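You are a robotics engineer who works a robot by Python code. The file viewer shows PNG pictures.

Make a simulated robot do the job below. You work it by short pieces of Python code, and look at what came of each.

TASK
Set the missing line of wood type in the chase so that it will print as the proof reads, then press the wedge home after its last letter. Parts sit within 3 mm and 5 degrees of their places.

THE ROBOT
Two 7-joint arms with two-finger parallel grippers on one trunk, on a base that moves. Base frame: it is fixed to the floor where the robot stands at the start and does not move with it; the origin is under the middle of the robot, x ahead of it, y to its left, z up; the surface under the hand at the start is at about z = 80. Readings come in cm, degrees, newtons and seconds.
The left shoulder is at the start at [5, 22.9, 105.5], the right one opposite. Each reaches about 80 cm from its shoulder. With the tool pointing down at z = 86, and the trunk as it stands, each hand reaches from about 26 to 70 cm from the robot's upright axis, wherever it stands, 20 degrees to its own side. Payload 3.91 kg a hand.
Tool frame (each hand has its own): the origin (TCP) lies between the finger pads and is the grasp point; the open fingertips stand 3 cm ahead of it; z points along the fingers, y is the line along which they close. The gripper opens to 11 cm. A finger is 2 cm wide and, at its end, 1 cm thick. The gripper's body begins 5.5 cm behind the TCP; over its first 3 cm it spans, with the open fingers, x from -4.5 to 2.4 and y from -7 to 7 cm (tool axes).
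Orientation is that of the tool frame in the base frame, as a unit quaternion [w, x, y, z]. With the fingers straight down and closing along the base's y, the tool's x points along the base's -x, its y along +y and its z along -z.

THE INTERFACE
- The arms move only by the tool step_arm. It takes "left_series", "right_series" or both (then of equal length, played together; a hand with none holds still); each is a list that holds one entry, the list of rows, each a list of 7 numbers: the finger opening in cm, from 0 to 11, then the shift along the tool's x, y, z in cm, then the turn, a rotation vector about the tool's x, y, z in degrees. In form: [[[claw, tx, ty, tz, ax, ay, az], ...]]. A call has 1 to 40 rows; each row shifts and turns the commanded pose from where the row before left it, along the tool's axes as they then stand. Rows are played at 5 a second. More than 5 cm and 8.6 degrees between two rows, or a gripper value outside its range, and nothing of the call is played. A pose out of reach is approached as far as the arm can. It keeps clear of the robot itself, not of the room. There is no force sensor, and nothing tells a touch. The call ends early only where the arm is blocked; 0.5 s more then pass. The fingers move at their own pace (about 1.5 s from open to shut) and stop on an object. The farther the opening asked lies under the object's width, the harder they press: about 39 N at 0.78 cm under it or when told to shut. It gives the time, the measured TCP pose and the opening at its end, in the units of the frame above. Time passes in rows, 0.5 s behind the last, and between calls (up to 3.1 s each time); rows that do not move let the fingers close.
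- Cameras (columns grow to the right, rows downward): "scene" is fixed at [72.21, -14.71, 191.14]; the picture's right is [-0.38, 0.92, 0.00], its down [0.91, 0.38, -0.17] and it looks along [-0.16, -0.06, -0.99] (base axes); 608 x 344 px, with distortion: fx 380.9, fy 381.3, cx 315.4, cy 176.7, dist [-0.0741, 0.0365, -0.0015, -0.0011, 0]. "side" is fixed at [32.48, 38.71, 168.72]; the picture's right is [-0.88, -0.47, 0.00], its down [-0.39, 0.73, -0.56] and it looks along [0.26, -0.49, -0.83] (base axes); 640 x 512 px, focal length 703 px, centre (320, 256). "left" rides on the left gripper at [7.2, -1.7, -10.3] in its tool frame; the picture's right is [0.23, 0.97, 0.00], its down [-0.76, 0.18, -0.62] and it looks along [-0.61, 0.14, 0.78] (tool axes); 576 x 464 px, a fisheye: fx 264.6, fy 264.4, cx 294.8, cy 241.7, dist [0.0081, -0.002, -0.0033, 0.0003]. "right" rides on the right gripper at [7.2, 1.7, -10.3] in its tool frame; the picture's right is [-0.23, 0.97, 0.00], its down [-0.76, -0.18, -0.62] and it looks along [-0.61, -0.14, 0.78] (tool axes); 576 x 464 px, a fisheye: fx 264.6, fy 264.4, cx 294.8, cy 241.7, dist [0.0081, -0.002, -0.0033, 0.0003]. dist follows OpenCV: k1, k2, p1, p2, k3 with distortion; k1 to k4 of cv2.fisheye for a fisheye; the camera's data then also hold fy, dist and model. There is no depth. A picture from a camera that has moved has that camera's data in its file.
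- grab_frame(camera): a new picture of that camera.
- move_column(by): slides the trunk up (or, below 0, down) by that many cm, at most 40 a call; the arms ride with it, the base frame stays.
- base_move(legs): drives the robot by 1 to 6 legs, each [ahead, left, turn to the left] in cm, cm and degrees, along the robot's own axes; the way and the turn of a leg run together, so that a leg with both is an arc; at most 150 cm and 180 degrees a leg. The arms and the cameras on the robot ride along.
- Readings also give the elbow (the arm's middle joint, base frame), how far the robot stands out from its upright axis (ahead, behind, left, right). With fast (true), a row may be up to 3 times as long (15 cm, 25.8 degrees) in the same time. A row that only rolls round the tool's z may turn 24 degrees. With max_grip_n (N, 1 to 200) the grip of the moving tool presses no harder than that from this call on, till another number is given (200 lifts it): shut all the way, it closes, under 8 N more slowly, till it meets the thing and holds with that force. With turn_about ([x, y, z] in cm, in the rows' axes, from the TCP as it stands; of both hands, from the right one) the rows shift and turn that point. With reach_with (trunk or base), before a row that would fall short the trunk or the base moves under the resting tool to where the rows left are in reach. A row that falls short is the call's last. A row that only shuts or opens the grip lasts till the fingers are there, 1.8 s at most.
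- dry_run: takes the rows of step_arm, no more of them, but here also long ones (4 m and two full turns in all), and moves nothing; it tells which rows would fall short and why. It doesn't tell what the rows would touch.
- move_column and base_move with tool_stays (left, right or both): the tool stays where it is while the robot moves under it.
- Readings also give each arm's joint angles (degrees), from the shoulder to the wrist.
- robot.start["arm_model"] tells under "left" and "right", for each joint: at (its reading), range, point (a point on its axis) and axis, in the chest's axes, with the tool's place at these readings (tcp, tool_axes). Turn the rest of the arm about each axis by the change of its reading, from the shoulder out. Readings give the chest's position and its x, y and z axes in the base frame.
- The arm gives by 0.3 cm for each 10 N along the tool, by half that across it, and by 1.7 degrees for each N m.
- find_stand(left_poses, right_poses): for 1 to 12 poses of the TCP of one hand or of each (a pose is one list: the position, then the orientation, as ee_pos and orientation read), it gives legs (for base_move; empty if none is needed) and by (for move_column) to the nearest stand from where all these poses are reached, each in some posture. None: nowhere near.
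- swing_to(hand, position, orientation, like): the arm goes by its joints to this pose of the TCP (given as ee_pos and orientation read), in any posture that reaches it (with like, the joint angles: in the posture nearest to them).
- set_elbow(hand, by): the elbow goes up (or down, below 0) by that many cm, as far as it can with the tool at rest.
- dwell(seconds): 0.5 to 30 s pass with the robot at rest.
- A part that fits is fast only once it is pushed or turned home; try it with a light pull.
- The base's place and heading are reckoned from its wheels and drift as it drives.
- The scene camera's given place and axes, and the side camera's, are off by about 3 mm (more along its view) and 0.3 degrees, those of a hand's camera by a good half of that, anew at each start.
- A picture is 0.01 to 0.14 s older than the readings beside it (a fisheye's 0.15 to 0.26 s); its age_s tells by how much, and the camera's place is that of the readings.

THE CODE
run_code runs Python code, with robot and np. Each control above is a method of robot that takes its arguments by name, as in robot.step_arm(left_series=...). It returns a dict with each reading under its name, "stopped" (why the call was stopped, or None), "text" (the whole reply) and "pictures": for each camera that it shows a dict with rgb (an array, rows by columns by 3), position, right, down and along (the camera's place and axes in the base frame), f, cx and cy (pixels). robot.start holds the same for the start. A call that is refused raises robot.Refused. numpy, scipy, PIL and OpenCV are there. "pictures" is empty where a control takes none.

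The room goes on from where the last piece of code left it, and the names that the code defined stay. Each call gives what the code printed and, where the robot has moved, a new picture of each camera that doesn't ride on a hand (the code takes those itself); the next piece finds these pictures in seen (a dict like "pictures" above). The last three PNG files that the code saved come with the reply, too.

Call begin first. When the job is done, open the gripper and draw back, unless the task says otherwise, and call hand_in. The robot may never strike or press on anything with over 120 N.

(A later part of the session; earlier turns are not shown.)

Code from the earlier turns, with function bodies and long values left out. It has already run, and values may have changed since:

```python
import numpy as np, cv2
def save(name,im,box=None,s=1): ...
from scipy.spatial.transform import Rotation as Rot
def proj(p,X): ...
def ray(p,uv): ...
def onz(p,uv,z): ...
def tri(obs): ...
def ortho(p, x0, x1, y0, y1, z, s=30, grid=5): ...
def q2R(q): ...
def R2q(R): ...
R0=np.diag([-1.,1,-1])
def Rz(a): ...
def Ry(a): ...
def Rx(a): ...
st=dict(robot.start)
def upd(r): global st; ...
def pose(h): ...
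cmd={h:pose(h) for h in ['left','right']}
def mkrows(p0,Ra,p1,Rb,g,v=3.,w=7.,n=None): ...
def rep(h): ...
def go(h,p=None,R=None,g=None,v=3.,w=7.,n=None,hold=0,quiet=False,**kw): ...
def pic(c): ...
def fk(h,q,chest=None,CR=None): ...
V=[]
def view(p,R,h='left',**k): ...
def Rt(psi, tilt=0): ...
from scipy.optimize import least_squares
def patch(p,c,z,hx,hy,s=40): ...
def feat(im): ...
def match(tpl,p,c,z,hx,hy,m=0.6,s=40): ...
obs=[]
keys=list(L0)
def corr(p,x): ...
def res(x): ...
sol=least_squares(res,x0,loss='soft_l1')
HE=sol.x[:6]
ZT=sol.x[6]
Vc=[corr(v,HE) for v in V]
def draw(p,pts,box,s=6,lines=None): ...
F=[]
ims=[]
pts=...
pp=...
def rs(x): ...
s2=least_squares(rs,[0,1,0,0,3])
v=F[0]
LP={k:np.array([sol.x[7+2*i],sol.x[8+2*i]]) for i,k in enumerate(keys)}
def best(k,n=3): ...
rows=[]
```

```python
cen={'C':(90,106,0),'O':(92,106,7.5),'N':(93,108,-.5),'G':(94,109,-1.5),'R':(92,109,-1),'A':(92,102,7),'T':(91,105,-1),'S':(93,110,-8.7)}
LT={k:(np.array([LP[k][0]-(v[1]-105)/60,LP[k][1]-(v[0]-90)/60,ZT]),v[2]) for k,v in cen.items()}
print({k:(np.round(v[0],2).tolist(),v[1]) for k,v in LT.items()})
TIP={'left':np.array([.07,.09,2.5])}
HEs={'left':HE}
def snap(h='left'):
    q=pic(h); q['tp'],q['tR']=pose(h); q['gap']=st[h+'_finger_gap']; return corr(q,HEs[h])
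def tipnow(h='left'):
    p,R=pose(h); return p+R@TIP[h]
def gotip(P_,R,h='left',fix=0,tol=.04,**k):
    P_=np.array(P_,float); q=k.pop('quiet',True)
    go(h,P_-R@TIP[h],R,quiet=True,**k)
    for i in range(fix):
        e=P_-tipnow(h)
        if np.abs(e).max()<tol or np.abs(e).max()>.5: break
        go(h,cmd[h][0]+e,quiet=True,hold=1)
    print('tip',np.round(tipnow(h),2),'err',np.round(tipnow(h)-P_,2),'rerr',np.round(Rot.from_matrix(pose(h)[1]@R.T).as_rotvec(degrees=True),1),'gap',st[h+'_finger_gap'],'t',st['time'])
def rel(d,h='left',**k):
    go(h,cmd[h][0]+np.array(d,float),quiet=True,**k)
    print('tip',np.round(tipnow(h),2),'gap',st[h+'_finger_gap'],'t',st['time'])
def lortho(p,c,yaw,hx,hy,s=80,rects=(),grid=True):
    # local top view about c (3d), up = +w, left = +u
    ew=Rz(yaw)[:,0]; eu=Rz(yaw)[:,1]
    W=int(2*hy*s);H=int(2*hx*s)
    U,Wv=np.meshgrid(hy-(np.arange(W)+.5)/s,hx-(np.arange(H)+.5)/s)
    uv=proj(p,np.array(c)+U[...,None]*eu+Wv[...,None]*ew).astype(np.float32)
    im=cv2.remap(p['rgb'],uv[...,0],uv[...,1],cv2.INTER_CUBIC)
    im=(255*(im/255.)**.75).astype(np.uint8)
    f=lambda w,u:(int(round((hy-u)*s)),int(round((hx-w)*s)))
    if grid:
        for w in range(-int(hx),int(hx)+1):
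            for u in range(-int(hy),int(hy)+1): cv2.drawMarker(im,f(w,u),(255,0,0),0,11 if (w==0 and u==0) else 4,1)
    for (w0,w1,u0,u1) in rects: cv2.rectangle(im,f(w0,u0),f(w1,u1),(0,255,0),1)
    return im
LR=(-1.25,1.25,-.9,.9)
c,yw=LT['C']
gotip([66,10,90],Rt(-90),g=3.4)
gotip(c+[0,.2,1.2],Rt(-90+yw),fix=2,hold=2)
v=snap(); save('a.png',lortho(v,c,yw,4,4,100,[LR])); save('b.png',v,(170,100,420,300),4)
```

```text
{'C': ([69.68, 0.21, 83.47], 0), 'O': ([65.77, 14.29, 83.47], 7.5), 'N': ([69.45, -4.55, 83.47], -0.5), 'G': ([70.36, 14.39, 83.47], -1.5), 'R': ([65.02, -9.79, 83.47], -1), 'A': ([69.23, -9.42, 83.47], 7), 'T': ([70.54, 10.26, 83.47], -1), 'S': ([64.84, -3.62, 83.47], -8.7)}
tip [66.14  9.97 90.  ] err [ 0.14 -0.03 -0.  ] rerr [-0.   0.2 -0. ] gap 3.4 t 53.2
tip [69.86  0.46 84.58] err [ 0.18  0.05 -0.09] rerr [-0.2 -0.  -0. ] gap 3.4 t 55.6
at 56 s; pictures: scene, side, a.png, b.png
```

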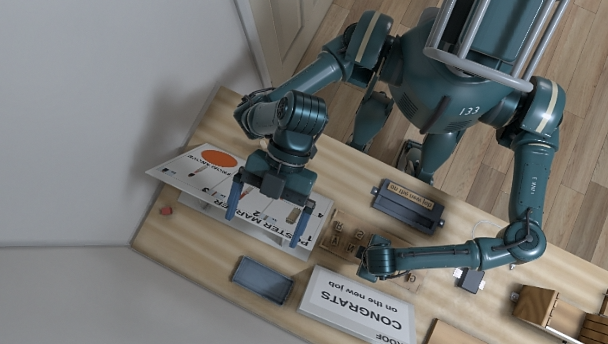

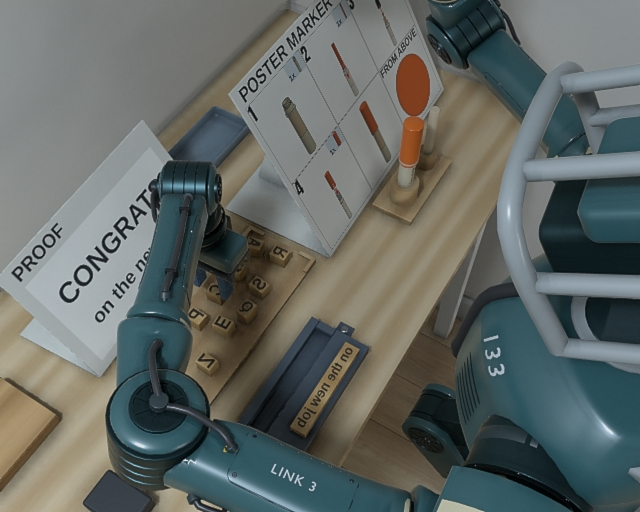

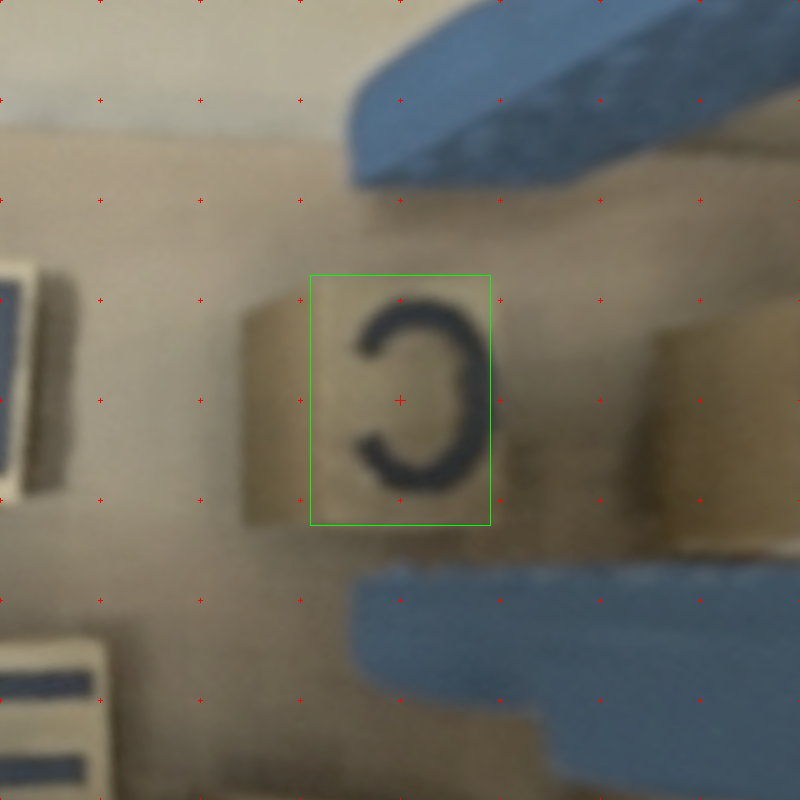

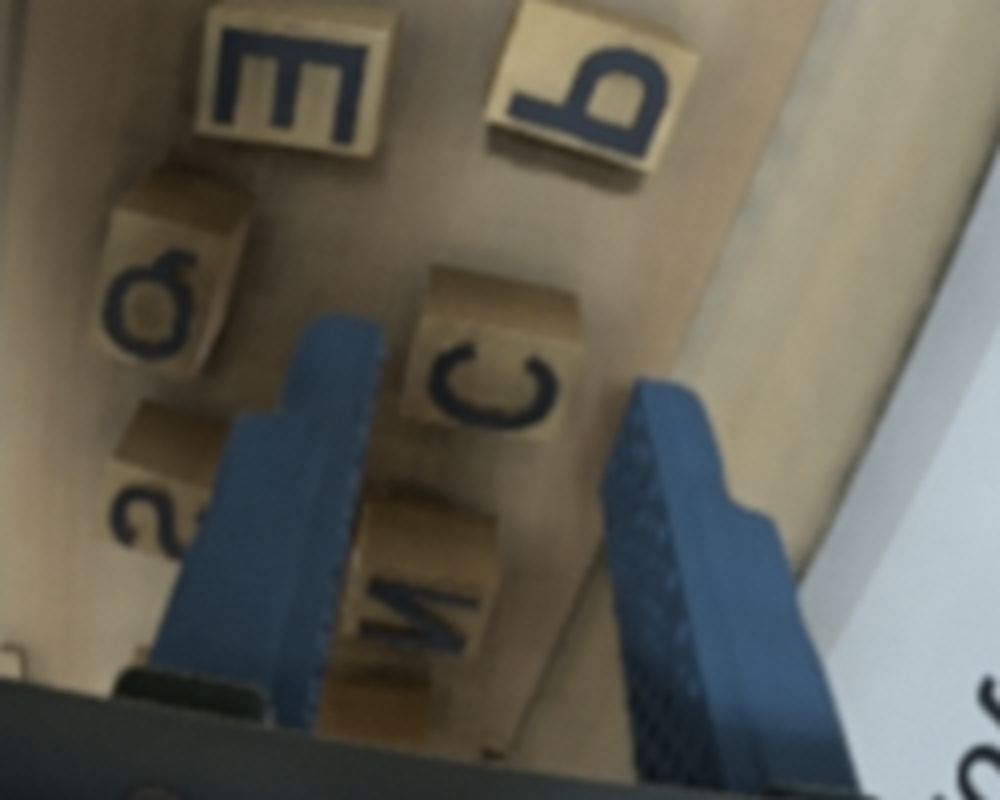

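```python
print(cmd['left'][0],pose('left')[0],st['chest position'])
for i in range(2):
    upd(robot.dwell(seconds=1)); print(pose('left')[0],st['chest position'])
v2=snap(); save('a.png',lortho(v2,c,yw,4,4,100,[LR]))
for d in [[-.1,0,0],[-.1,0,0],[0,0,.1],[0,0,0],[0,-.1,0],[0,0,0]]:
    go('left',cmd['left'][0]+d,quiet=True,hold=1); print(d,np.round(cmd['left'][0],2),pose('left')[0],st['chest position'])
v3=snap(); save('b.png',lortho(v3,c,yw,4,4,100,[LR]))
```

```text
[69.64770789  0.29394693 87.09121277] [69.77  0.4  87.08] [19.2, -0.16, 105.21]
[69.77  0.4  87.07] [19.2, -0.16, 105.21]
[69.77  0.4  87.07] [19.2, -0.16, 105.21]
[-0.1, 0, 0] [69.55  0.29 87.09] [69.62  0.31 87.17] [19.2, -0.16, 105.21]
[-0.1, 0, 0] [69.45  0.29 87.09] [69.46  0.35 87.15] [19.19, -0.16, 105.21]
[0, 0, 0.1] [69.45  0.29 87.19] [69.48  0.26 87.27] [19.2, -0.16, 105.21]
[0, 0, 0] [69.45  0.29 87.19] [69.48  0.27 87.28] [19.2, -0.16, 105.21]
[0, -0.1, 0] [69.45  0.19 87.19] [6.933e+01 3.000e-02 8.735e+01] [19.2, -0.17, 105.21]
[0, 0, 0] [69.45  0.19 87.19] [6.934e+01 3.000e-02 8.735e+01] [19.2, -0.16, 105.21]
at 61 s; pictures: scene, side, a.png, b.png
```

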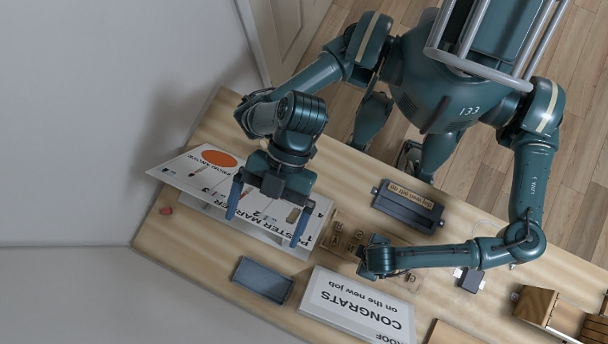

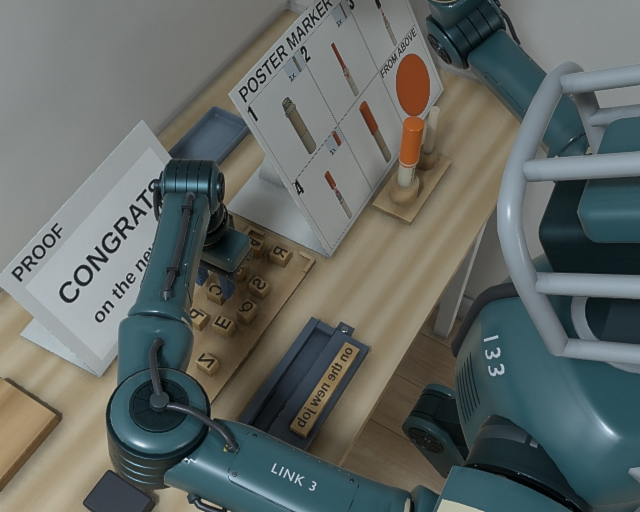

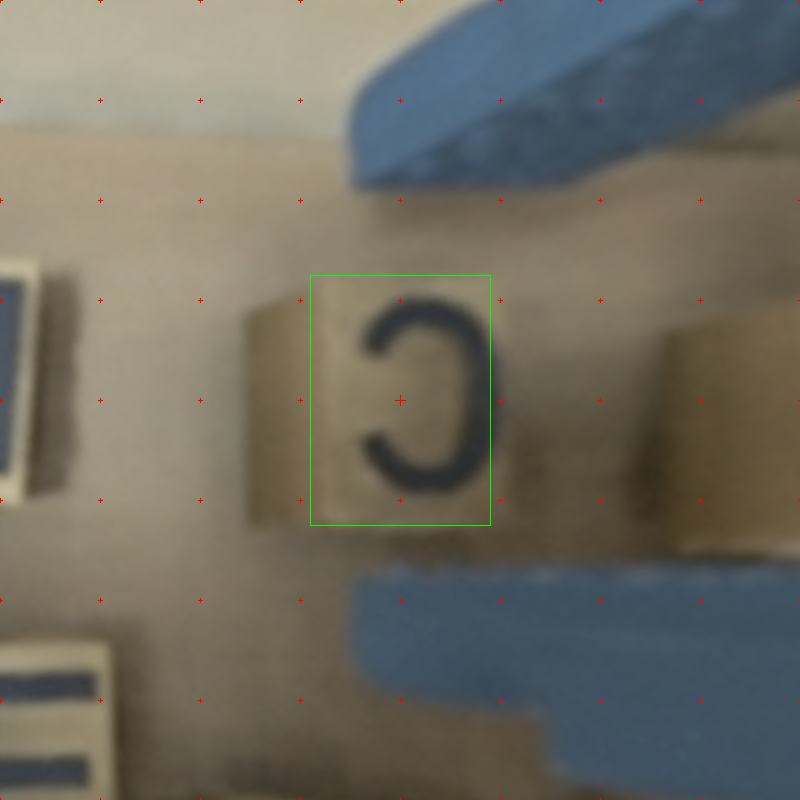

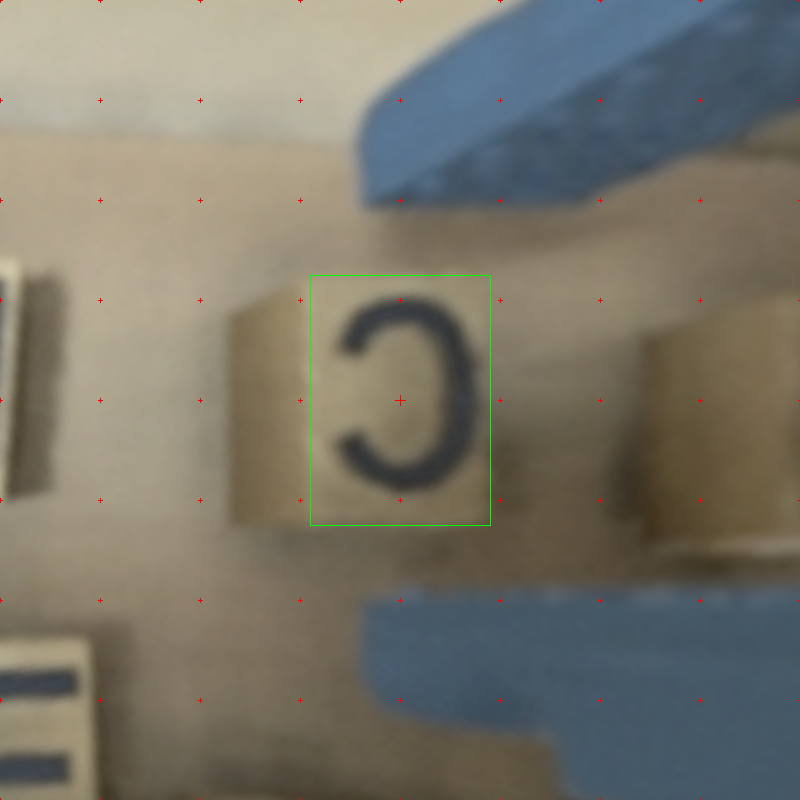

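```python
def camtool(v):
    Rc=np.stack([v['right'],v['down'],v['along']],1)
    return v['tR'].T@(v['position']-v['tp']), v['tR'].T@Rc
p_,Rref=camtool(Vc[0])
for v in Vc+F+[v2,v3]:
    p_,R_=camtool(v); print(np.round(p_,2),np.round(Rot.from_matrix(R_@Rref.T).as_rotvec(degrees=True),2))
r=robot.grab_frame(camera='left'); print({k:v for k,v in r.items() if k!='pictures'},r['pictures']['left']['position'])
r=robot.grab_frame(camera='left'); print(r['pictures']['left']['position'])
```

```text
[  7.34  -1.49 -10.31] [0. 0. 0.]
[  7.18  -1.55 -10.36] [ 0.1   0.06 -0.05]
[  7.21  -1.51 -10.39] [ 0.12  0.   -0.05]
[  7.47  -1.53 -10.38] [ 0.04 -0.19 -0.14]
[  7.36  -1.57 -10.32] [-0.12 -0.09 -0.07]
[  7.41  -1.59 -10.39] [ 0.08  0.01 -0.08]
[  7.25  -1.71 -10.3 ] [ 0.04 -0.05  0.04]
[  7.43  -1.72 -10.43] [ 0.12  0.06 -0.01]
[  7.31  -1.84 -10.33] [ 0.1  -0.02  0.07]
[  7.4  -1.8 -10.4] [-0.01 -0.05  0.05]
[  7.4   -1.59 -10.34] [-0.1  -0.17 -0.02]
[  7.39  -1.61 -10.41] [ 0.03 -0.03 -0.01]
[  7.39  -1.61 -10.41] [ 0.03 -0.03 -0.01]
[  7.39  -1.61 -10.41] [ 0.03 -0.03 -0.01]
[  7.39  -1.61 -10.41] [ 0.03 -0.03 -0.01]
[  7.23  -1.8  -10.46] [-0.07 -0.09 -0.09]
[  7.53  -1.56 -10.33] [ 0.05  0.04 -0.15]
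{'stopped': None, 'text': 'taken', 'taken': ''} [67.75  7.5  97.65]
[67.75  7.5  97.65]
at 61 s; pictures: none, as the robot has not moved
```

```python
cm=[([71,11,91],R0),([71,-1,91],R0),([67,1,92],Rt(-45)),([67,-3,91],Rt(-90)),([67,7,90],Rt(-90)),([66,7,93],Rt(-10)),([67,12,91],Rt(70)),([67,5,91],Rt(90)),([56,12,91],Rt(90)),([58,6,91],Rt(0)),([54,2,90],Rt(-90))]
def ortn(R):
    U,_,W=np.linalg.svd(R); return U@W
CP=np.mean([camtool(v)[0] for v in V],0); CRm=ortn(np.mean([camtool(v)[1] for v in V],0)); print(CP)
def blend(v,c,w,wr=None):
    wr=wr or w
    Rc=ortn(np.stack([v['right'],v['down'],v['along']],1))
    Rs=[Rc@CRm.T,v['tR'],c[1]]; R=ortn(sum(a*b for a,b in zip(wr,Rs)))
    pc=w[0]*v['position']+w[1]*(v['tp']+v['tR']@CP)+w[2]*(np.array(c[0])+c[1]@CP)
    q=dict(v); q['position']=pc; q['right'],q['down'],q['along']=(R@CRm).T; q['tR']=R; q['tp']=pc-R@CP
    return q
def ba(VV):
    def res(x):
        Vc=[corr(v,x[:6]) for v in VV]; r=[]
        for k,vi,uv in obs:
            i=keys.index(k); r+=list((proj(Vc[vi],[x[7+2*i],x[8+2*i],x[6]])-uv)/.5)
        return np.r_[r,x[:3]/.2,x[3:6]/.2]
    return least_squares(res,sol.x,loss='soft_l1')
for w in [(1,0,0),(0,1,0),(0,0,1),(.5,.5,0),(.5,0,.5),(.34,.33,.33),(.2,.2,.6)]:
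    s_=ba([blend(v,c_,w) for v,c_ in zip(V,cm)]); print(w,np.round(s_.x[:7],3),round(np.std(s_.fun[:-6])*.5,3))
```

```text
[  7.25338154  -1.65706588 -10.35319593]
(1, 0, 0) [ 4.900e-02 -5.900e-02 -5.400e-02 -2.880e-01  2.610e-01 -2.670e-01
  8.347e+01] 0.635
(0, 1, 0) [ 1.3200e-01 -2.0000e-02 -9.2000e-02 -2.0800e-01 -1.4100e-01  1.3000e-01
  8.3573e+01] 0.686
(0, 0, 1) [-3.1000e-02 -8.0000e-02 -6.2000e-02 -3.4400e-01  1.2200e-01  7.8000e-02
  8.3399e+01] 0.945
(0.5, 0.5, 0) [ 9.3000e-02 -3.7000e-02 -6.0000e-02 -2.0200e-01  2.3000e-02 -5.7000e-02
  8.3495e+01] 0.521
(0.5, 0, 0.5) [ 2.0000e-02 -6.5000e-02 -4.2000e-02 -2.8700e-01  1.7300e-01 -1.1100e-01
  8.3414e+01] 0.589
(0.34, 0.33, 0.33) [ 5.5000e-02 -5.7000e-02 -4.2000e-02 -2.4300e-01  6.4000e-02 -2.3000e-02
  8.3453e+01] 0.537
(0.2, 0.2, 0.6) [ 1.5000e-02 -6.9000e-02 -4.3000e-02 -2.8300e-01  9.6000e-02  2.1000e-02
  8.3427e+01] 0.665
at 61 s; pictures: none, as the robot has not moved
```

```python
WB=(.4,.4,.2)
VB=[blend(v,c_,WB) for v,c_ in zip(V,cm)]
sb=ba(VB); HE=sb.x[:6]; ZT=sb.x[6]; HEs['left']=HE; print(np.round(sb.x[:7],3))
Vc=[corr(v,HE) for v in VB]
for i,k in enumerate(keys):
    n=np.array([sb.x[7+2*i],sb.x[8+2*i]]); 
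    if k in LT: LT[k]=(np.r_[LT[k][0][:2]+n-LP[k],ZT],LT[k][1])
    LP[k]=n
def snap(h='left'):
    q=pic(h); q['tp'],q['tR']=pose(h); q['gap']=st[h+'_finger_gap']; return corr(blend(q,cmd[h],WB),HEs[h])
def ideal(v):
    q=dict(v); q['position']=v['tp']+v['tR']@CP; q['right'],q['down'],q['along']=(v['tR']@CRm).T; return corr(q,HE)
F=[ideal(v) for v in F]
s2=least_squares(rs,[0,1,0,0,3]); print(np.round(s2.x,3))
TIP['left']=np.array([s2.x[0],s2.x[2],s2.x[4]])
def tipof(v,h='left'): return v['tp']+v['tR']@TIP[h]
c,yw=LT['C']
gotip(c+[0,.2,.4],Rt(-90+yw),hold=1)
v=snap(); print(tipof(v)); i1=lortho(v,c,yw,3,3,100,[LR])
gotip(c+[0,.2,-.8],Rt(-90+yw),hold=1,v=.6)
v=snap(); print(tipof(v)); i2=lortho(v,c,yw,3,3,100,[LR])
save('a.png',np.hstack([i1,i2]))
```

```text
[ 7.3000e-02 -5.0000e-02 -4.7000e-02 -2.2500e-01  4.7000e-02 -4.0000e-02
  8.3469e+01]
[0.022 0.947 0.048 0.085 2.552]
tip [69.61  0.29 83.96] err [-0.   -0.06  0.09] rerr [-0.2 -0.  -0. ] gap 3.4 t 61.2
[69.56133634  0.3193046  83.94575428]
tip [69.64  0.33 82.88] err [ 0.03 -0.02  0.21] rerr [-0.2 -0.  -0. ] gap 3.4 t 62.0
[69.64438255  0.36001117 82.83723099]
at 62 s; pictures: scene, side, a.png
```

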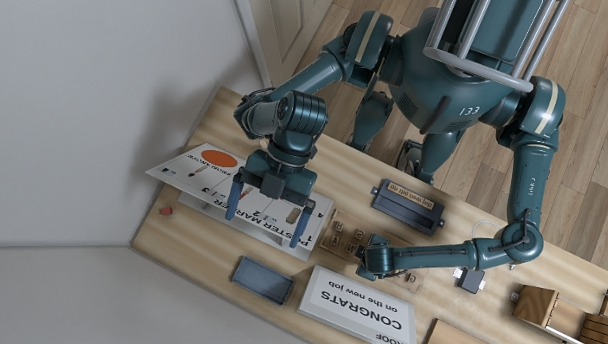

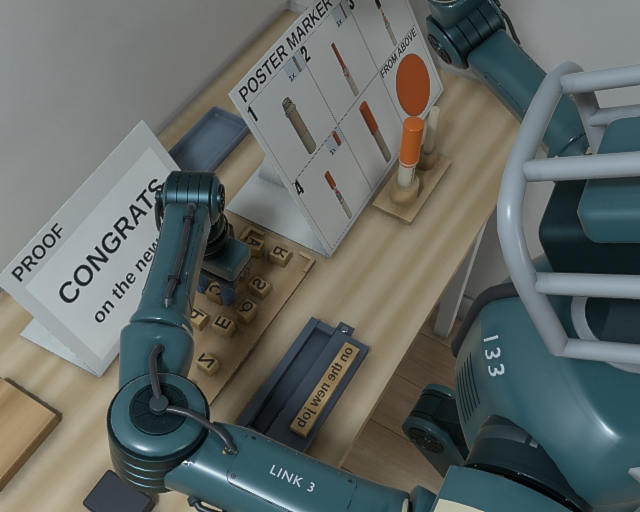

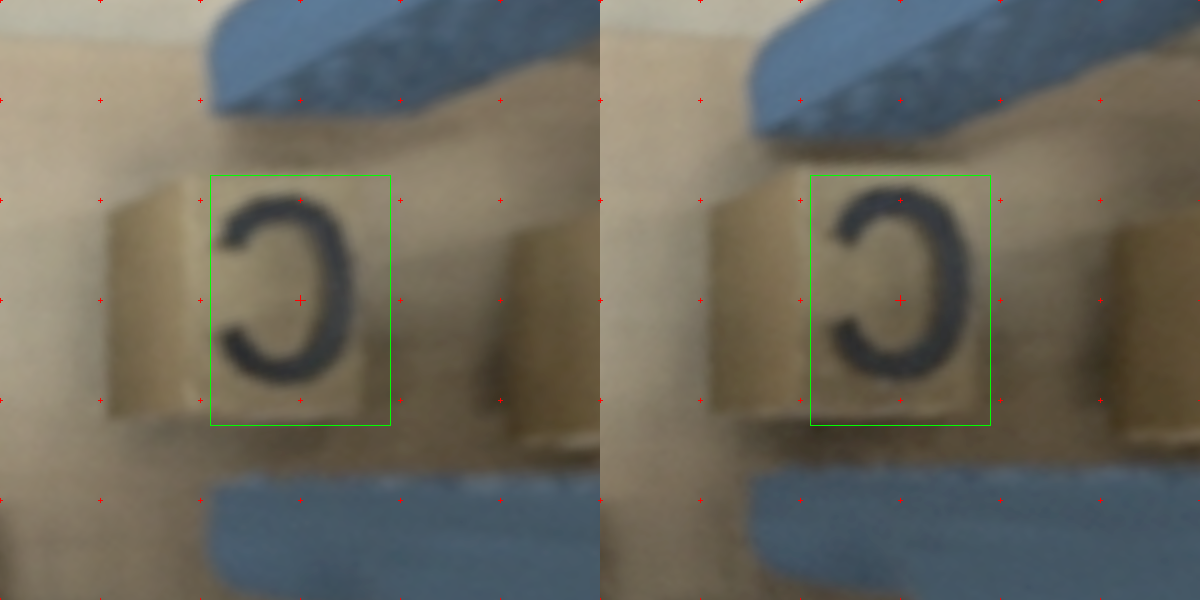

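```python
rel([.08,0,-.25],hold=1)
go('left',g=1.9,hold=3,max_grip_n=15)
v=snap(); print(tipof(v)); i1=lortho(v,c,yw,3,3,100,[LR]); vg=v
rel([0,0,3],v=1.5,hold=1)
v=snap(); t=tipof(v); i2=lortho(v,t+[0,0,.7],yw,3,3,100,[LR])
save('a.png',np.hstack([i1,i2]))
```

```text
tip [69.61  0.16 82.56] gap 3.4 t 62.5
left t 64.1 pos [69.55  0.15 85.1 ] err [-0.09 -0.19  0.13] rerr [-0.2 -0.  -0. ] gap 2.39 stop None
[69.65395813  0.24182139 82.49317441]
tip [69.68  0.35 85.57] gap 2.39 t 64.9
at 65 s; pictures: scene, side, a.png
```

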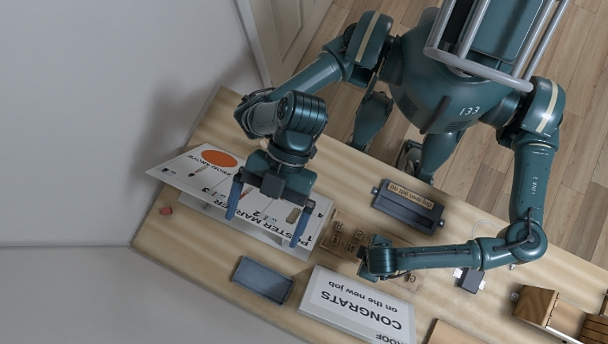

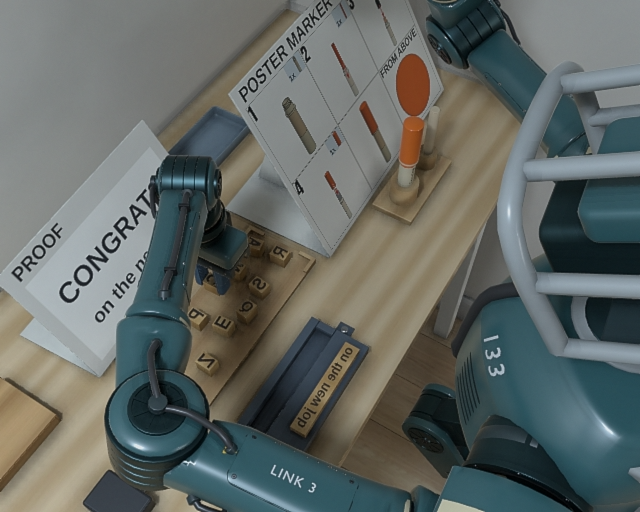

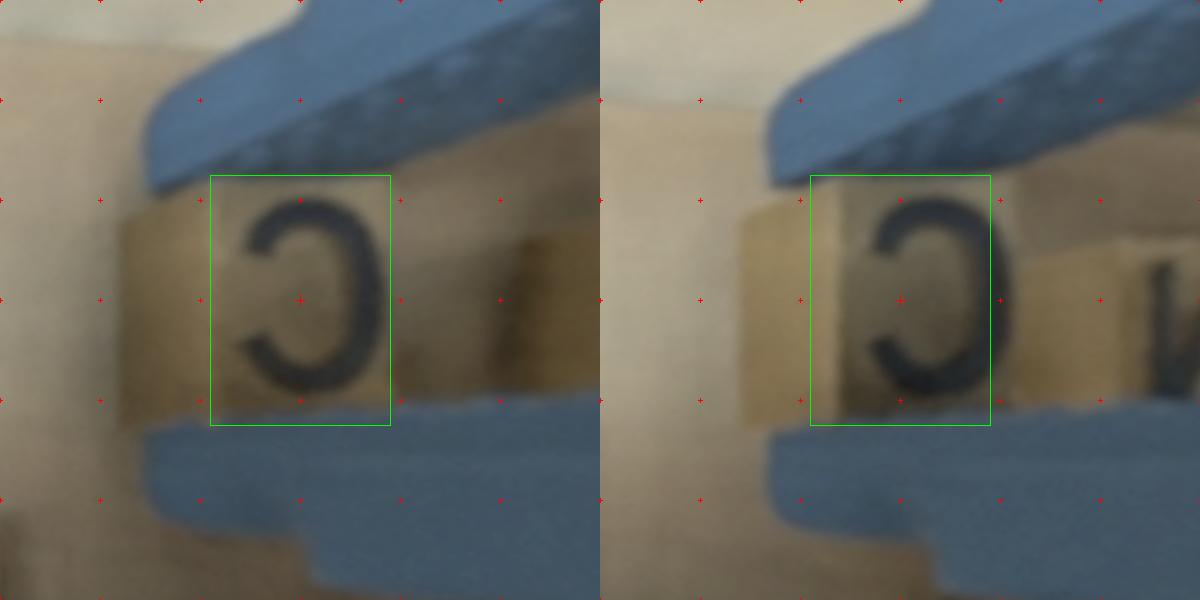

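```python
CY=-2.9; ew=Rz(CY)[:,0]; eu=Rz(CY)[:,1]; CO=np.array([53.44,-2.1,82.0])
def ch(u,w=0,z=0): return CO+u*eu+w*ew+[0,0,z]
def toch(X): d=np.array(X)-CO; return np.round([d@eu,d@ew,d[2]],2)
def chview(v,uc,z=0,hx=2.5,hy=6,s=100,extra=()):
    t=toch(tipof(v))
    return lortho(v,ch(uc,0,z),CY,hx,hy,s,[(-1.35,1.35,-uc,17-uc)]+list(extra))
Rp=Rt(-90+CY)
gotip(ch(1.6,0,4.5),Rp,v=2.5)
gotip(ch(1.6,0,1.9),Rp,v=1,hold=2)
v=snap(); print(toch(tipof(v)))
save('a.png',chview(v,5,0,4,7.5,90))
```

```text
tip [53.41 -0.46 86.54] err [-0.11  0.04  0.04] rerr [ 0.  0. -0.] gap 2.39 t 66.8
tip [53.3  -0.58 83.94] err [-0.22 -0.08  0.04] rerr [ 0.  0. -0.] gap 2.39 t 67.8
[ 1.58 -0.14  1.92]
at 68 s; pictures: scene, side, a.png
```

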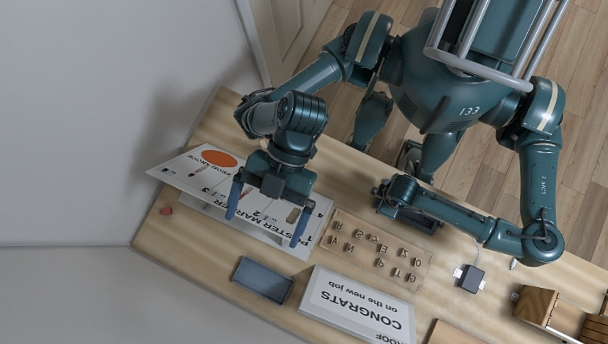

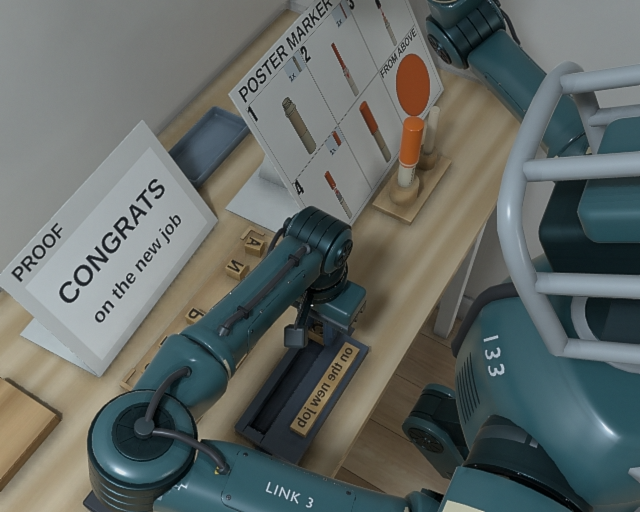

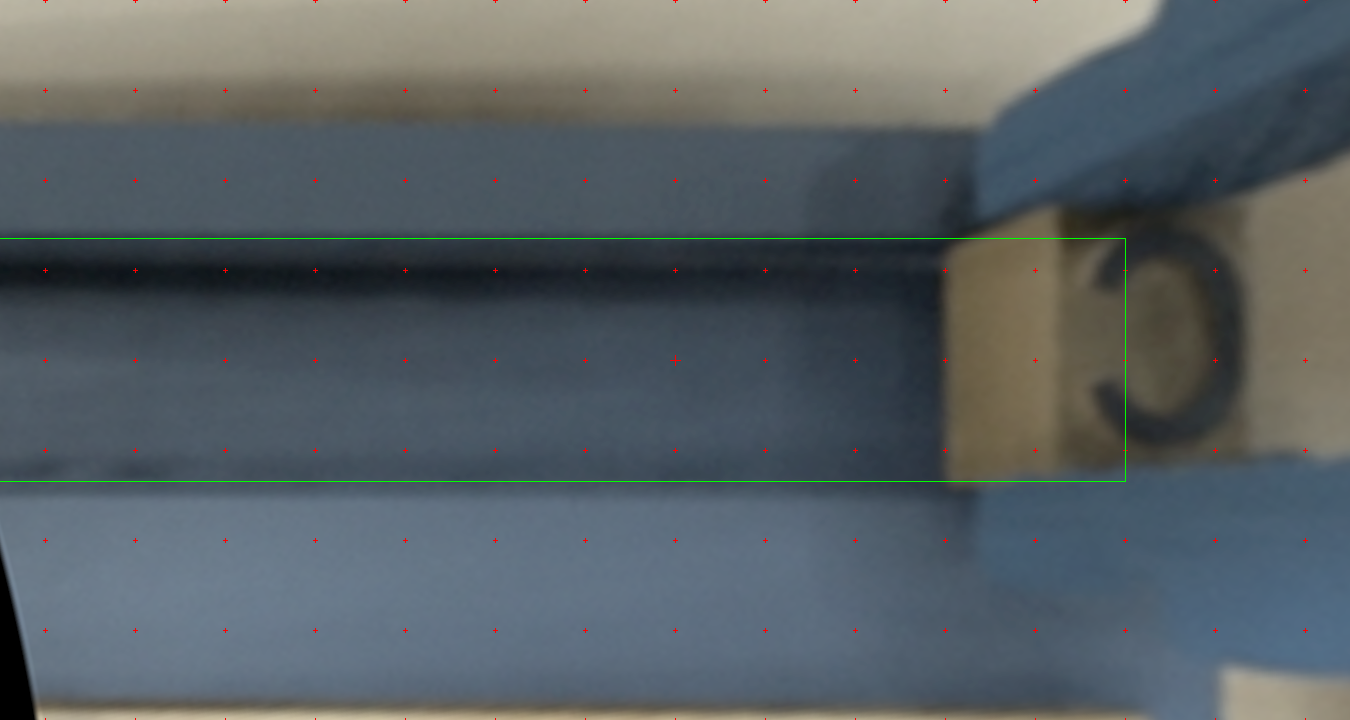

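```python
def wedge_off(v,u0,u1):
    # offset of the chase in this picture, from its far outer edge (2.67 from the channel's middle)
    ws=np.arange(2.2,3.15,.01); us=np.arange(u0,u1,.05)
    X=CO+us[None,:,None]*eu+ws[:,None,None]*ew
    uv=proj(v,X).astype(np.float32); im=cv2.remap(v['rgb'].astype(np.float32),uv[...,0],uv[...,1],cv2.INTER_LINEAR)
    pr=im[...,0].mean(1); g=np.convolve(np.gradient(pr),np.ones(9)/9,'same')
    return ws[np.argmax(g)]-2.67
def where(v,side=1,h='left'):
    t=toch(tipof(v,h)); a,b=sorted([t[0]+side*2.2,t[0]+side*4.5]); 
    if b>17.8: a,b=min(a,16.5),17.8
    if a<-.8: a,b=-.8,max(b,.5)
    o=wedge_off(v,a,b); return np.round([t[0],t[1]-o,t[2]],2),round(o,2)
print(where(v))
def relc(u=0,w=0,z=0,h='left',**k): rel(u*eu+w*ew+[0,0,z],h,**k)
t,o=where(v); relc(0,-t[1],-.3,hold=2)
v=snap(); t,o=where(v); print(t,o)
i1=chview(v,3,0,3,5,100)
if abs(t[1])<.08:
    relc(0,-t[1]*.5,.3-t[2],v=.35,hold=2)
    v=snap(); print(where(v))
save('a.png',np.vstack([i1,chview(v,3,0,3,5,100)]))
```

```text
(array([ 1.58, -0.08,  1.92]), np.float64(-0.06))
tip [53.48 -0.47 83.67] gap 2.39 t 68.5
[1.65 0.03 1.62] -0.05
tip [53.5  -0.57 82.47] gap 2.39 t 69.8
(array([1.53, 0.  , 0.45]), np.float64(-0.01))
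at 70 s; pictures: scene, side, a.png
```

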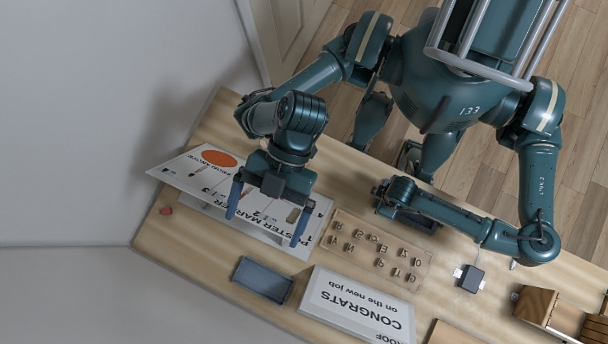

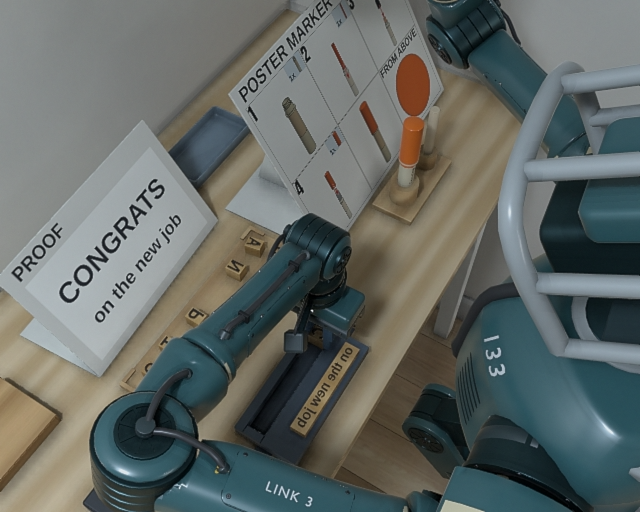

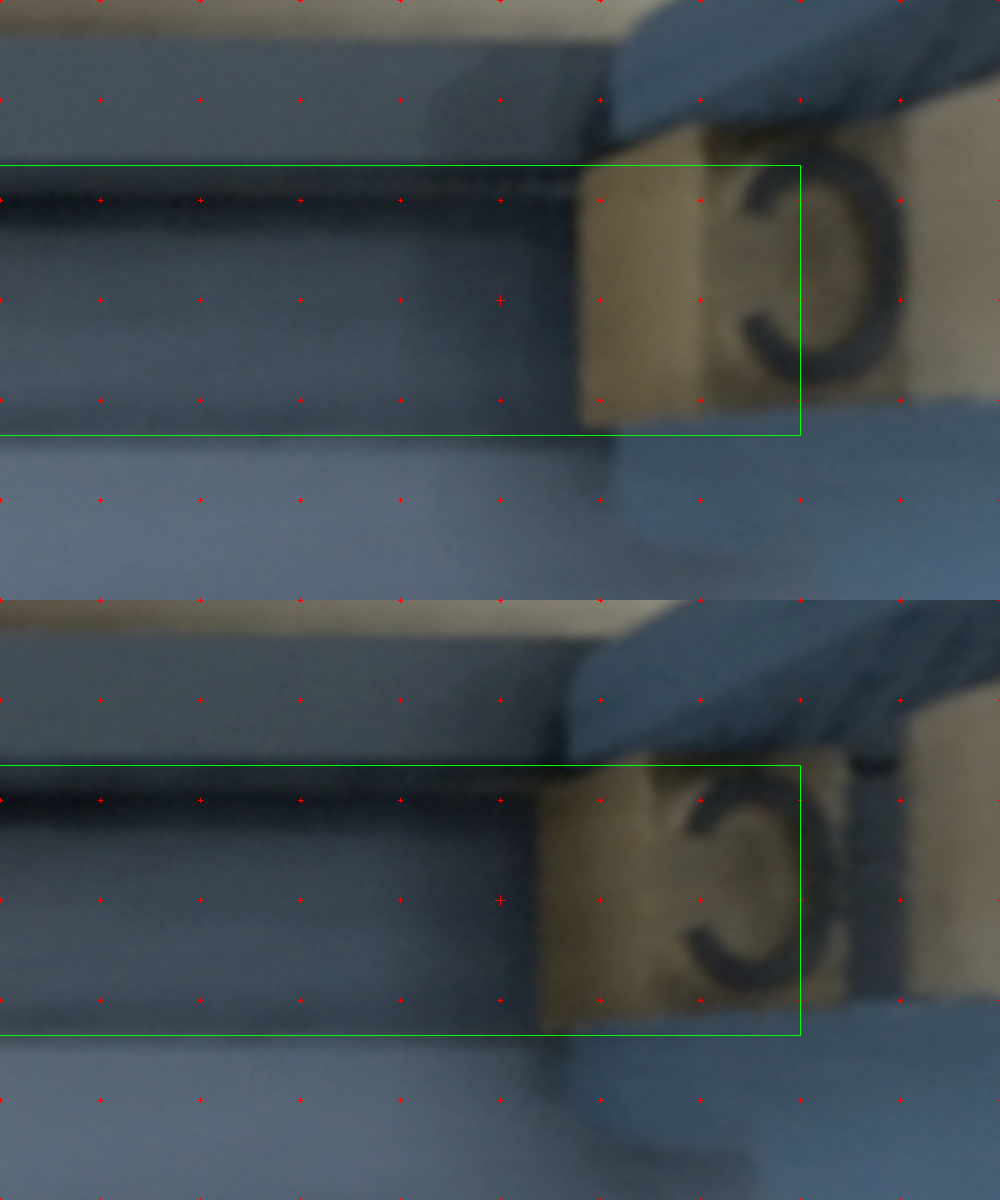

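```python
relc(-.4,0,-.15,v=.2,hold=1)
v=snap(); print(where(v)); i1=chview(v,3,0,3,5,100)
go('left',g=3.2,hold=3)
relc(0,0,3,v=1,hold=1)
v=snap(); print(where(v))
save('a.png',np.vstack([i1,chview(v,3,.75,3,5,100,[(-1.25,1.25,-3,-1.2)])]))
```

```text
tip [53.47 -0.87 82.63] gap 2.39 t 70.9
(array([ 1.24, -0.02,  0.48]), np.float64(0.04))
left t 72.1 pos [53.58 -0.95 84.81] err [ 0.06 -0.03  0.13] rerr [ 0.2 -0.1 -0.1] gap 3.2 stop None
tip [53.47 -0.94 85.22] gap 3.23 t 73.2
(array([1.19, 0.08, 3.15]), np.float64(-0.07))
at 73 s; pictures: scene, side, a.png
```

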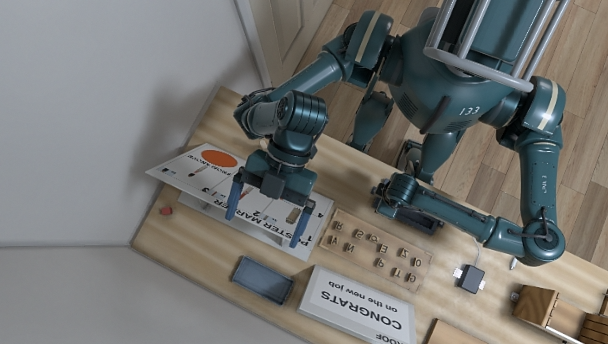

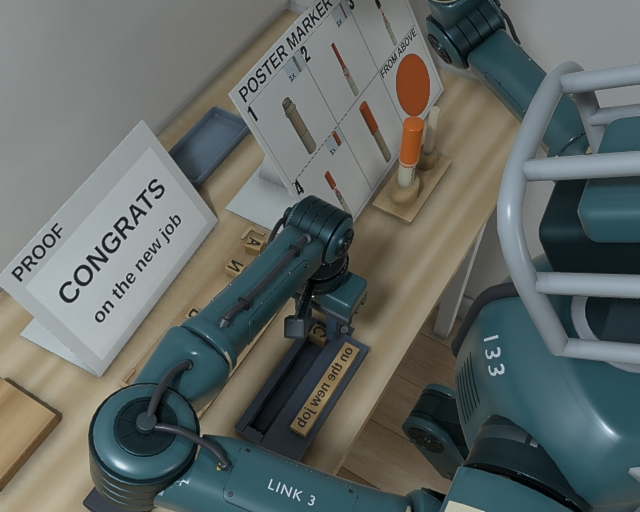

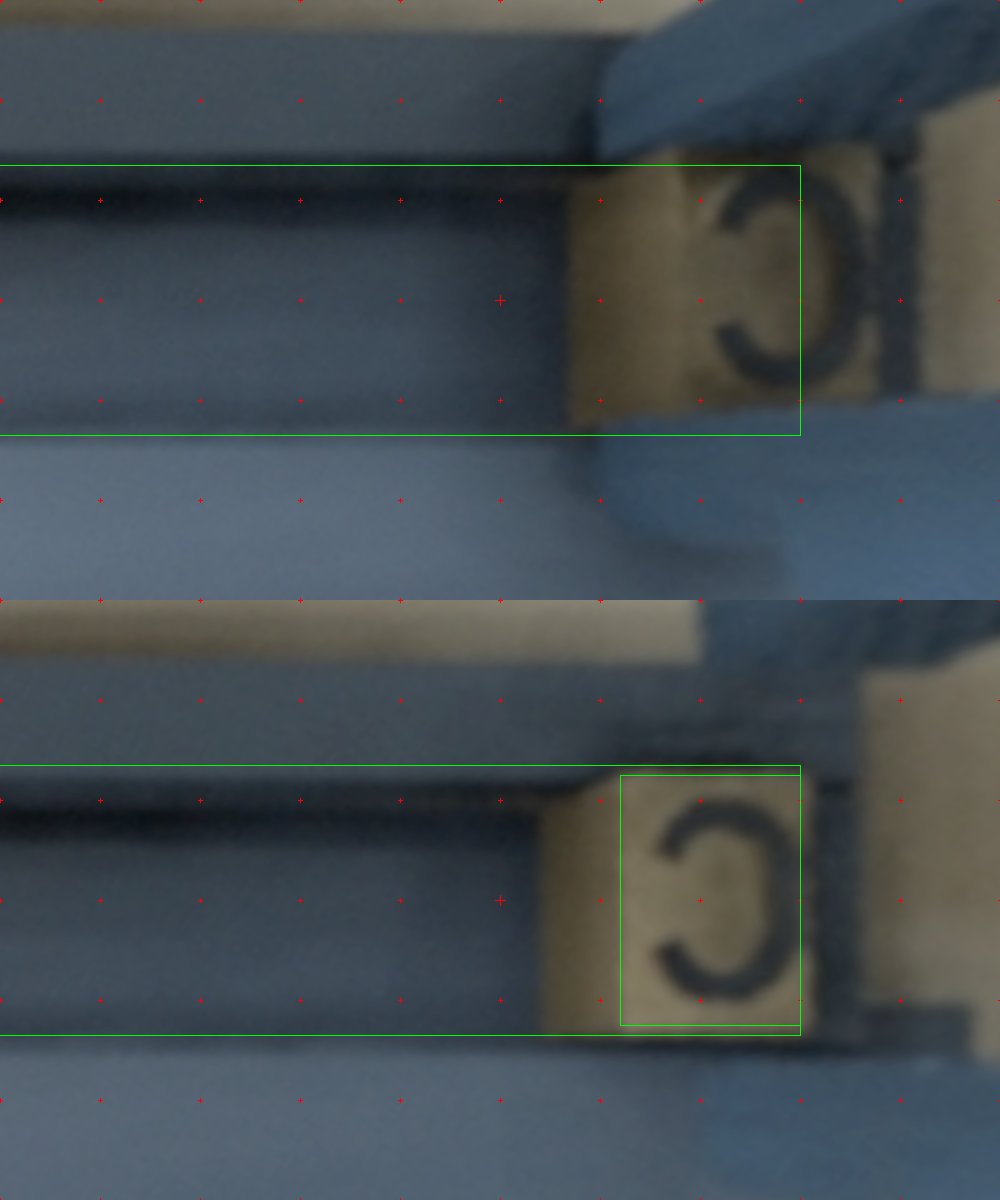

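```python
gotip(ch(-4,1,5),Rp,hold=2); va=snap()
gotip(ch(2,4,5),Rt(-45),hold=2); vb=snap()
gotip(ch(2,10,6),Rt(0),hold=2); vc=snap()
ims=[chview(x,2,1.2,3.5,4,80,[(-1.25,1.25,-2,-.2)]) for x in (v,va,vb,vc)]
save('a.png',np.vstack([np.hstack(ims[:2]),np.hstack(ims[2:])]))
for x in (v,va,vb,vc): print(toch(x['position']))
```

```text
tip [54.21 -6.15 87.26] err [-0.02 -0.    0.26] rerr [ 0.2 -0.1 -0.1] gap 3.23 t 74.1
tip [57.45 -0.4  87.02] err [-0.08 -0.09  0.02] rerr [-0.1 -0.1 -0.2] gap 3.23 t 76.2
tip [63.58 -0.57 88.06] err [0.05 0.04 0.06] rerr [ 0.   0.2 -0.1] gap 3.23 t 78.0
[ 8.47 -1.64 16.08]
[ 3.33 -0.67 18.16]
[ 5.65 -2.62 17.89]
[1.000e-02 2.880e+00 1.899e+01]
at 78 s; pictures: scene, side, a.png
```

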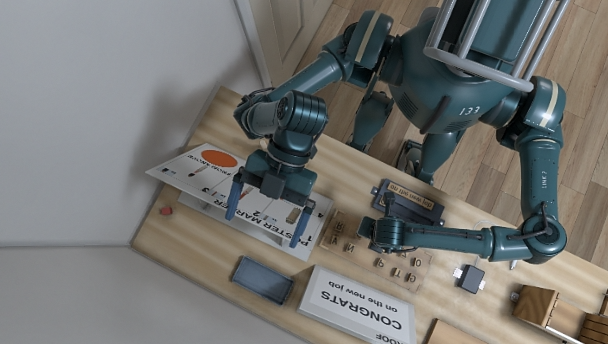

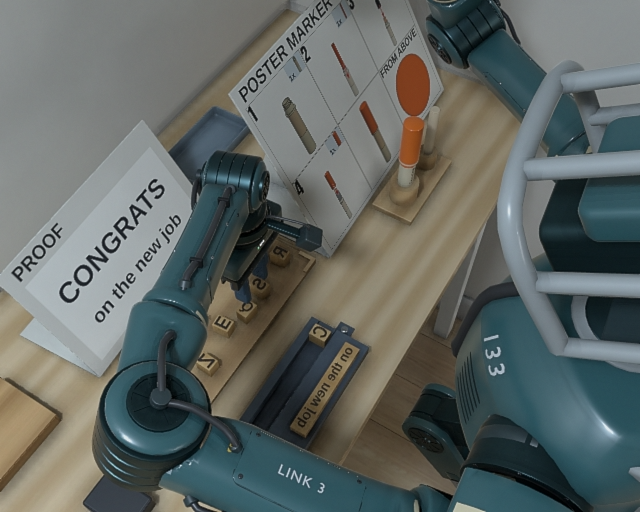

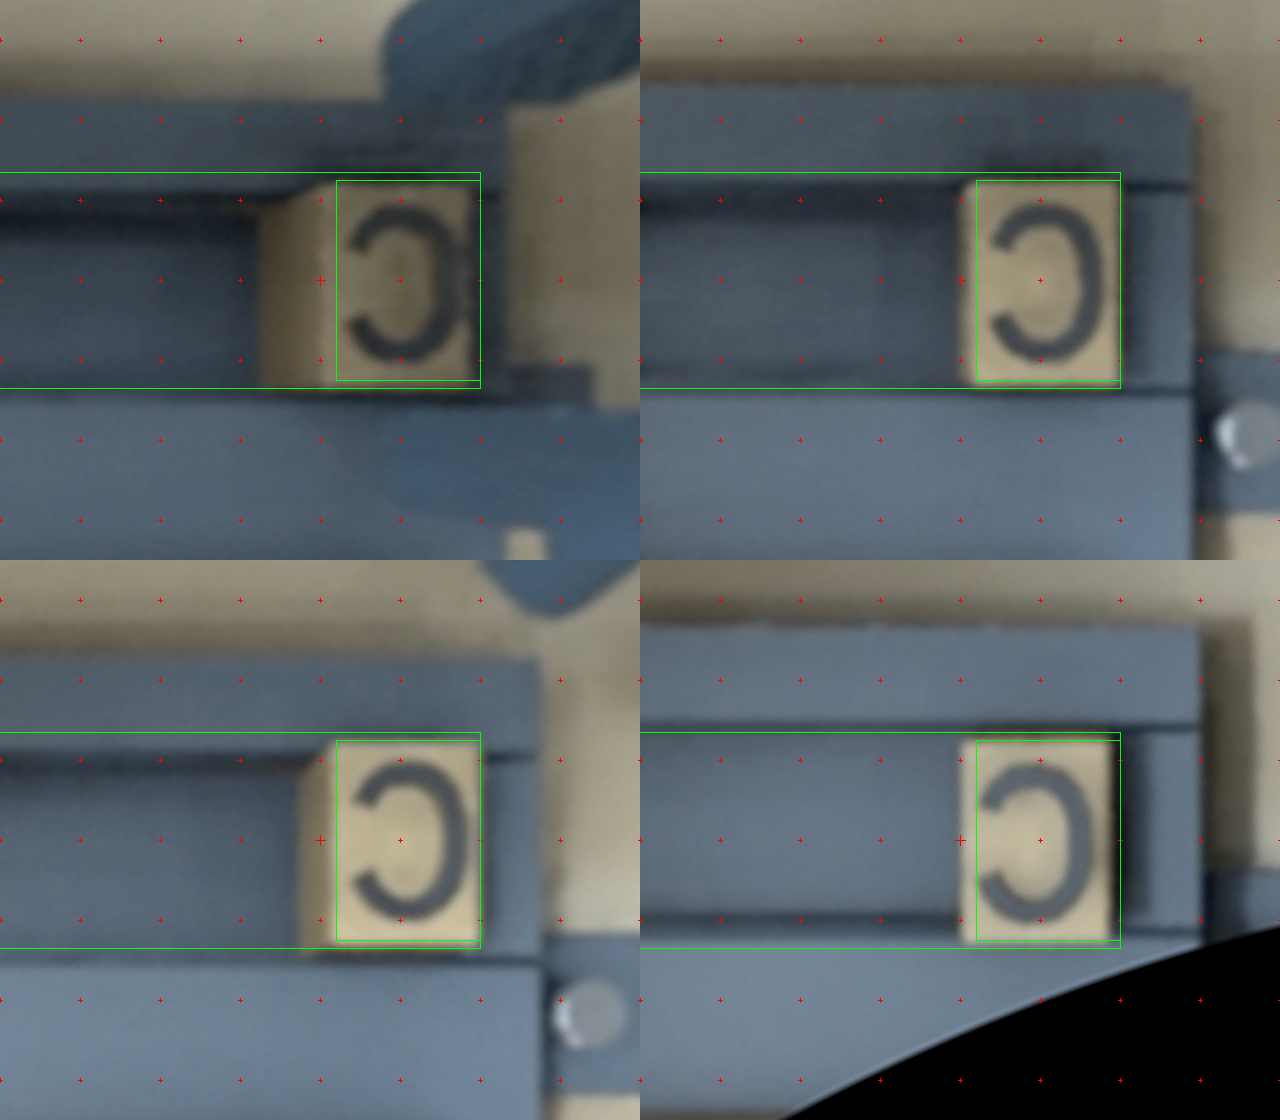

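```python
TPL={}
for k in 'CONGRATS':
    ims=[feat(patch(Vc[i],LP[k],ZT,1.1,.75)) for i in best(k,2)]
    TPL[k]=ims[0] if k in 'RA' else (ims[0]+ims[1])/2
def see(k,v):
    X,mx=match(TPL[k],v,LP[k],ZT,1.1,.75)
    if X is None or mx<.75: print('no match',k,mx); return None
    return LT[k][0]+np.r_[X[:2]-LP[k],0]
PW=1.86
def pick(k,psi=-90,tilt=0,g=3.4,side=1,dx=0,zg=82.5):
    c,yw=LT[k]; R=Rz(yw)@Rt(psi,tilt); off=Rz(yw)@np.array([dx,.2*side,0])
    t=tipnow()
    if t[2]<86.3: rel([0,0,86.5-t[2]])
    gotip(c+off+[0,0,4],R,g=g,v=3,w=8)
    gotip(c+off+[0,0,.6],R,v=1.2,hold=2)
    for i in range(3):
        v=snap(); X=see(k,v)
        if X is None: save('a.png',lortho(v,c,yw,3,3,100,[LR])); raise Exception('check')
        e=X+off-tipof(v); print('hover err',np.round(e,2))
        if np.abs(e[:2]).max()<.1 or i==2: break
        rel([e[0],e[1],0],hold=1)
    i1=lortho(v,c,yw,3,3,80,[LR])
    rel([e[0]*.6,e[1]*.6,zg-tipof(v)[2]*.5-.5*(c[2]+.6)],v=.5,hold=1)
    v=snap(); i2=lortho(v,c,yw,3,3,80,[LR])
    go('left',g=1.9,hold=3,max_grip_n=15)
    v=snap(); X=see(k,v); t=tipof(v)
    global INH
    # letter body centre (top) in tool axes, from the tip
    if X is None: X=t-off+[0,0,0]
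    X=np.r_[X[:2],83.25]; INH=v['tR'].T@(X-t); INH[1]=0; print('in hand',np.round(INH,2),'tip',np.round(t,2))
    rel([0,0,4],v=1.2,hold=1)
    v=snap(); i3=lortho(v,tipof(v)+v['tR']@INH,yw,3,3,80,[LR])
    save('a.png',np.hstack([i1,i2,i3]))
def lwhere(v,side):
    t,o=where(v,side); d=v['tR']@INH
    return np.round(t+[d@eu,d@ew,d[2]],2)   # top centre of the held letter, channel axes
def hover(i,psi=-90,tilt=0):
    global UT,SIDE
    R=Rz(CY)@Rt(psi,tilt); UT=.08+PW*(i+.5); SIDE=1 if psi<0 else -1
    d=R@INH
    gotip(ch(UT+.4,0,5.6)-d,R,v=2.5,w=8)
    gotip(ch(UT+.4,0,2.45)-d,R,v=1,hold=2)
    for j in range(4):
        v=snap(); t=lwhere(v,SIDE); print('letter',t,'target u',round(UT,2))
        if abs(t[1])<.06 or j==3: break
        relc(0,-t[1]*.8,0,hold=1)
    save('b.png',chview(v,t[0],.45,3.5,6,100))
    return t
def insert(t,zs=1.27):
    relc(0,-t[1]*.5,zs+.15-t[2],v=.35,hold=2)
    v=snap(); t=lwhere(v,SIDE); print('in',t)
    if t[2]>zs+.5: save('c.png',chview(v,t[0],1.2,3.5,6,100)); raise Exception('high')
    relc(UT-.12-t[0],0,min(0,zs+.05-t[2]),v=.15,hold=1)
    v=snap(); print('slid',lwhere(v,SIDE)); i1=chview(v,UT,1.2,2.5,6,100)
    go('left',g=3.2,hold=3)
    relc(0,0,4,v=1,hold=1)
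    v=snap()
    save('c.png',np.vstack([i1,chview(v,UT,1.2,2.5,6,100,[(-1.27,1.27,-.93,.93)])]))
pick('O'); t=hover(1)
```

```text
tip [65.75 14.36 87.4 ] err [ 0.02 -0.08 -0.07] rerr [-0.1  0.1 -0. ] gap 3.43 t 80.7
tip [65.63 14.41 83.96] err [-0.1  -0.04 -0.11] rerr [0.1 0.1 0.1] gap 3.43 t 81.9
hover err [ 0.19  0.15 -0.55]
tip [65.85 14.47 84.02] gap 3.43 t 82.5
hover err [ 0.01  0.06 -0.57]
tip [65.98 14.35 82.58] gap 3.43 t 83.5
left t 85.1 pos [65.94 14.32 85.13] err [ 0.05 -0.28  0.06] rerr [0.  0.  0.1] gap 2.43 stop None
in hand [-0.25  0.   -0.69] tip [65.9  14.51 82.56]
tip [66.02 14.4  86.57] gap 2.43 t 86.3
tip [53.68  1.36 86.88] err [ 0.06 -0.05 -0.03] rerr [0.  0.2 0.1] gap 2.43 t 88.4
tip [53.56  1.35 83.79] err [-0.06 -0.06  0.03] rerr [0.  0.2 0.1] gap 2.43 t 89.7
letter [ 3.23 -0.05  2.46] target u 2.87
at 90 s; pictures: scene, side, a.png, b.png
```

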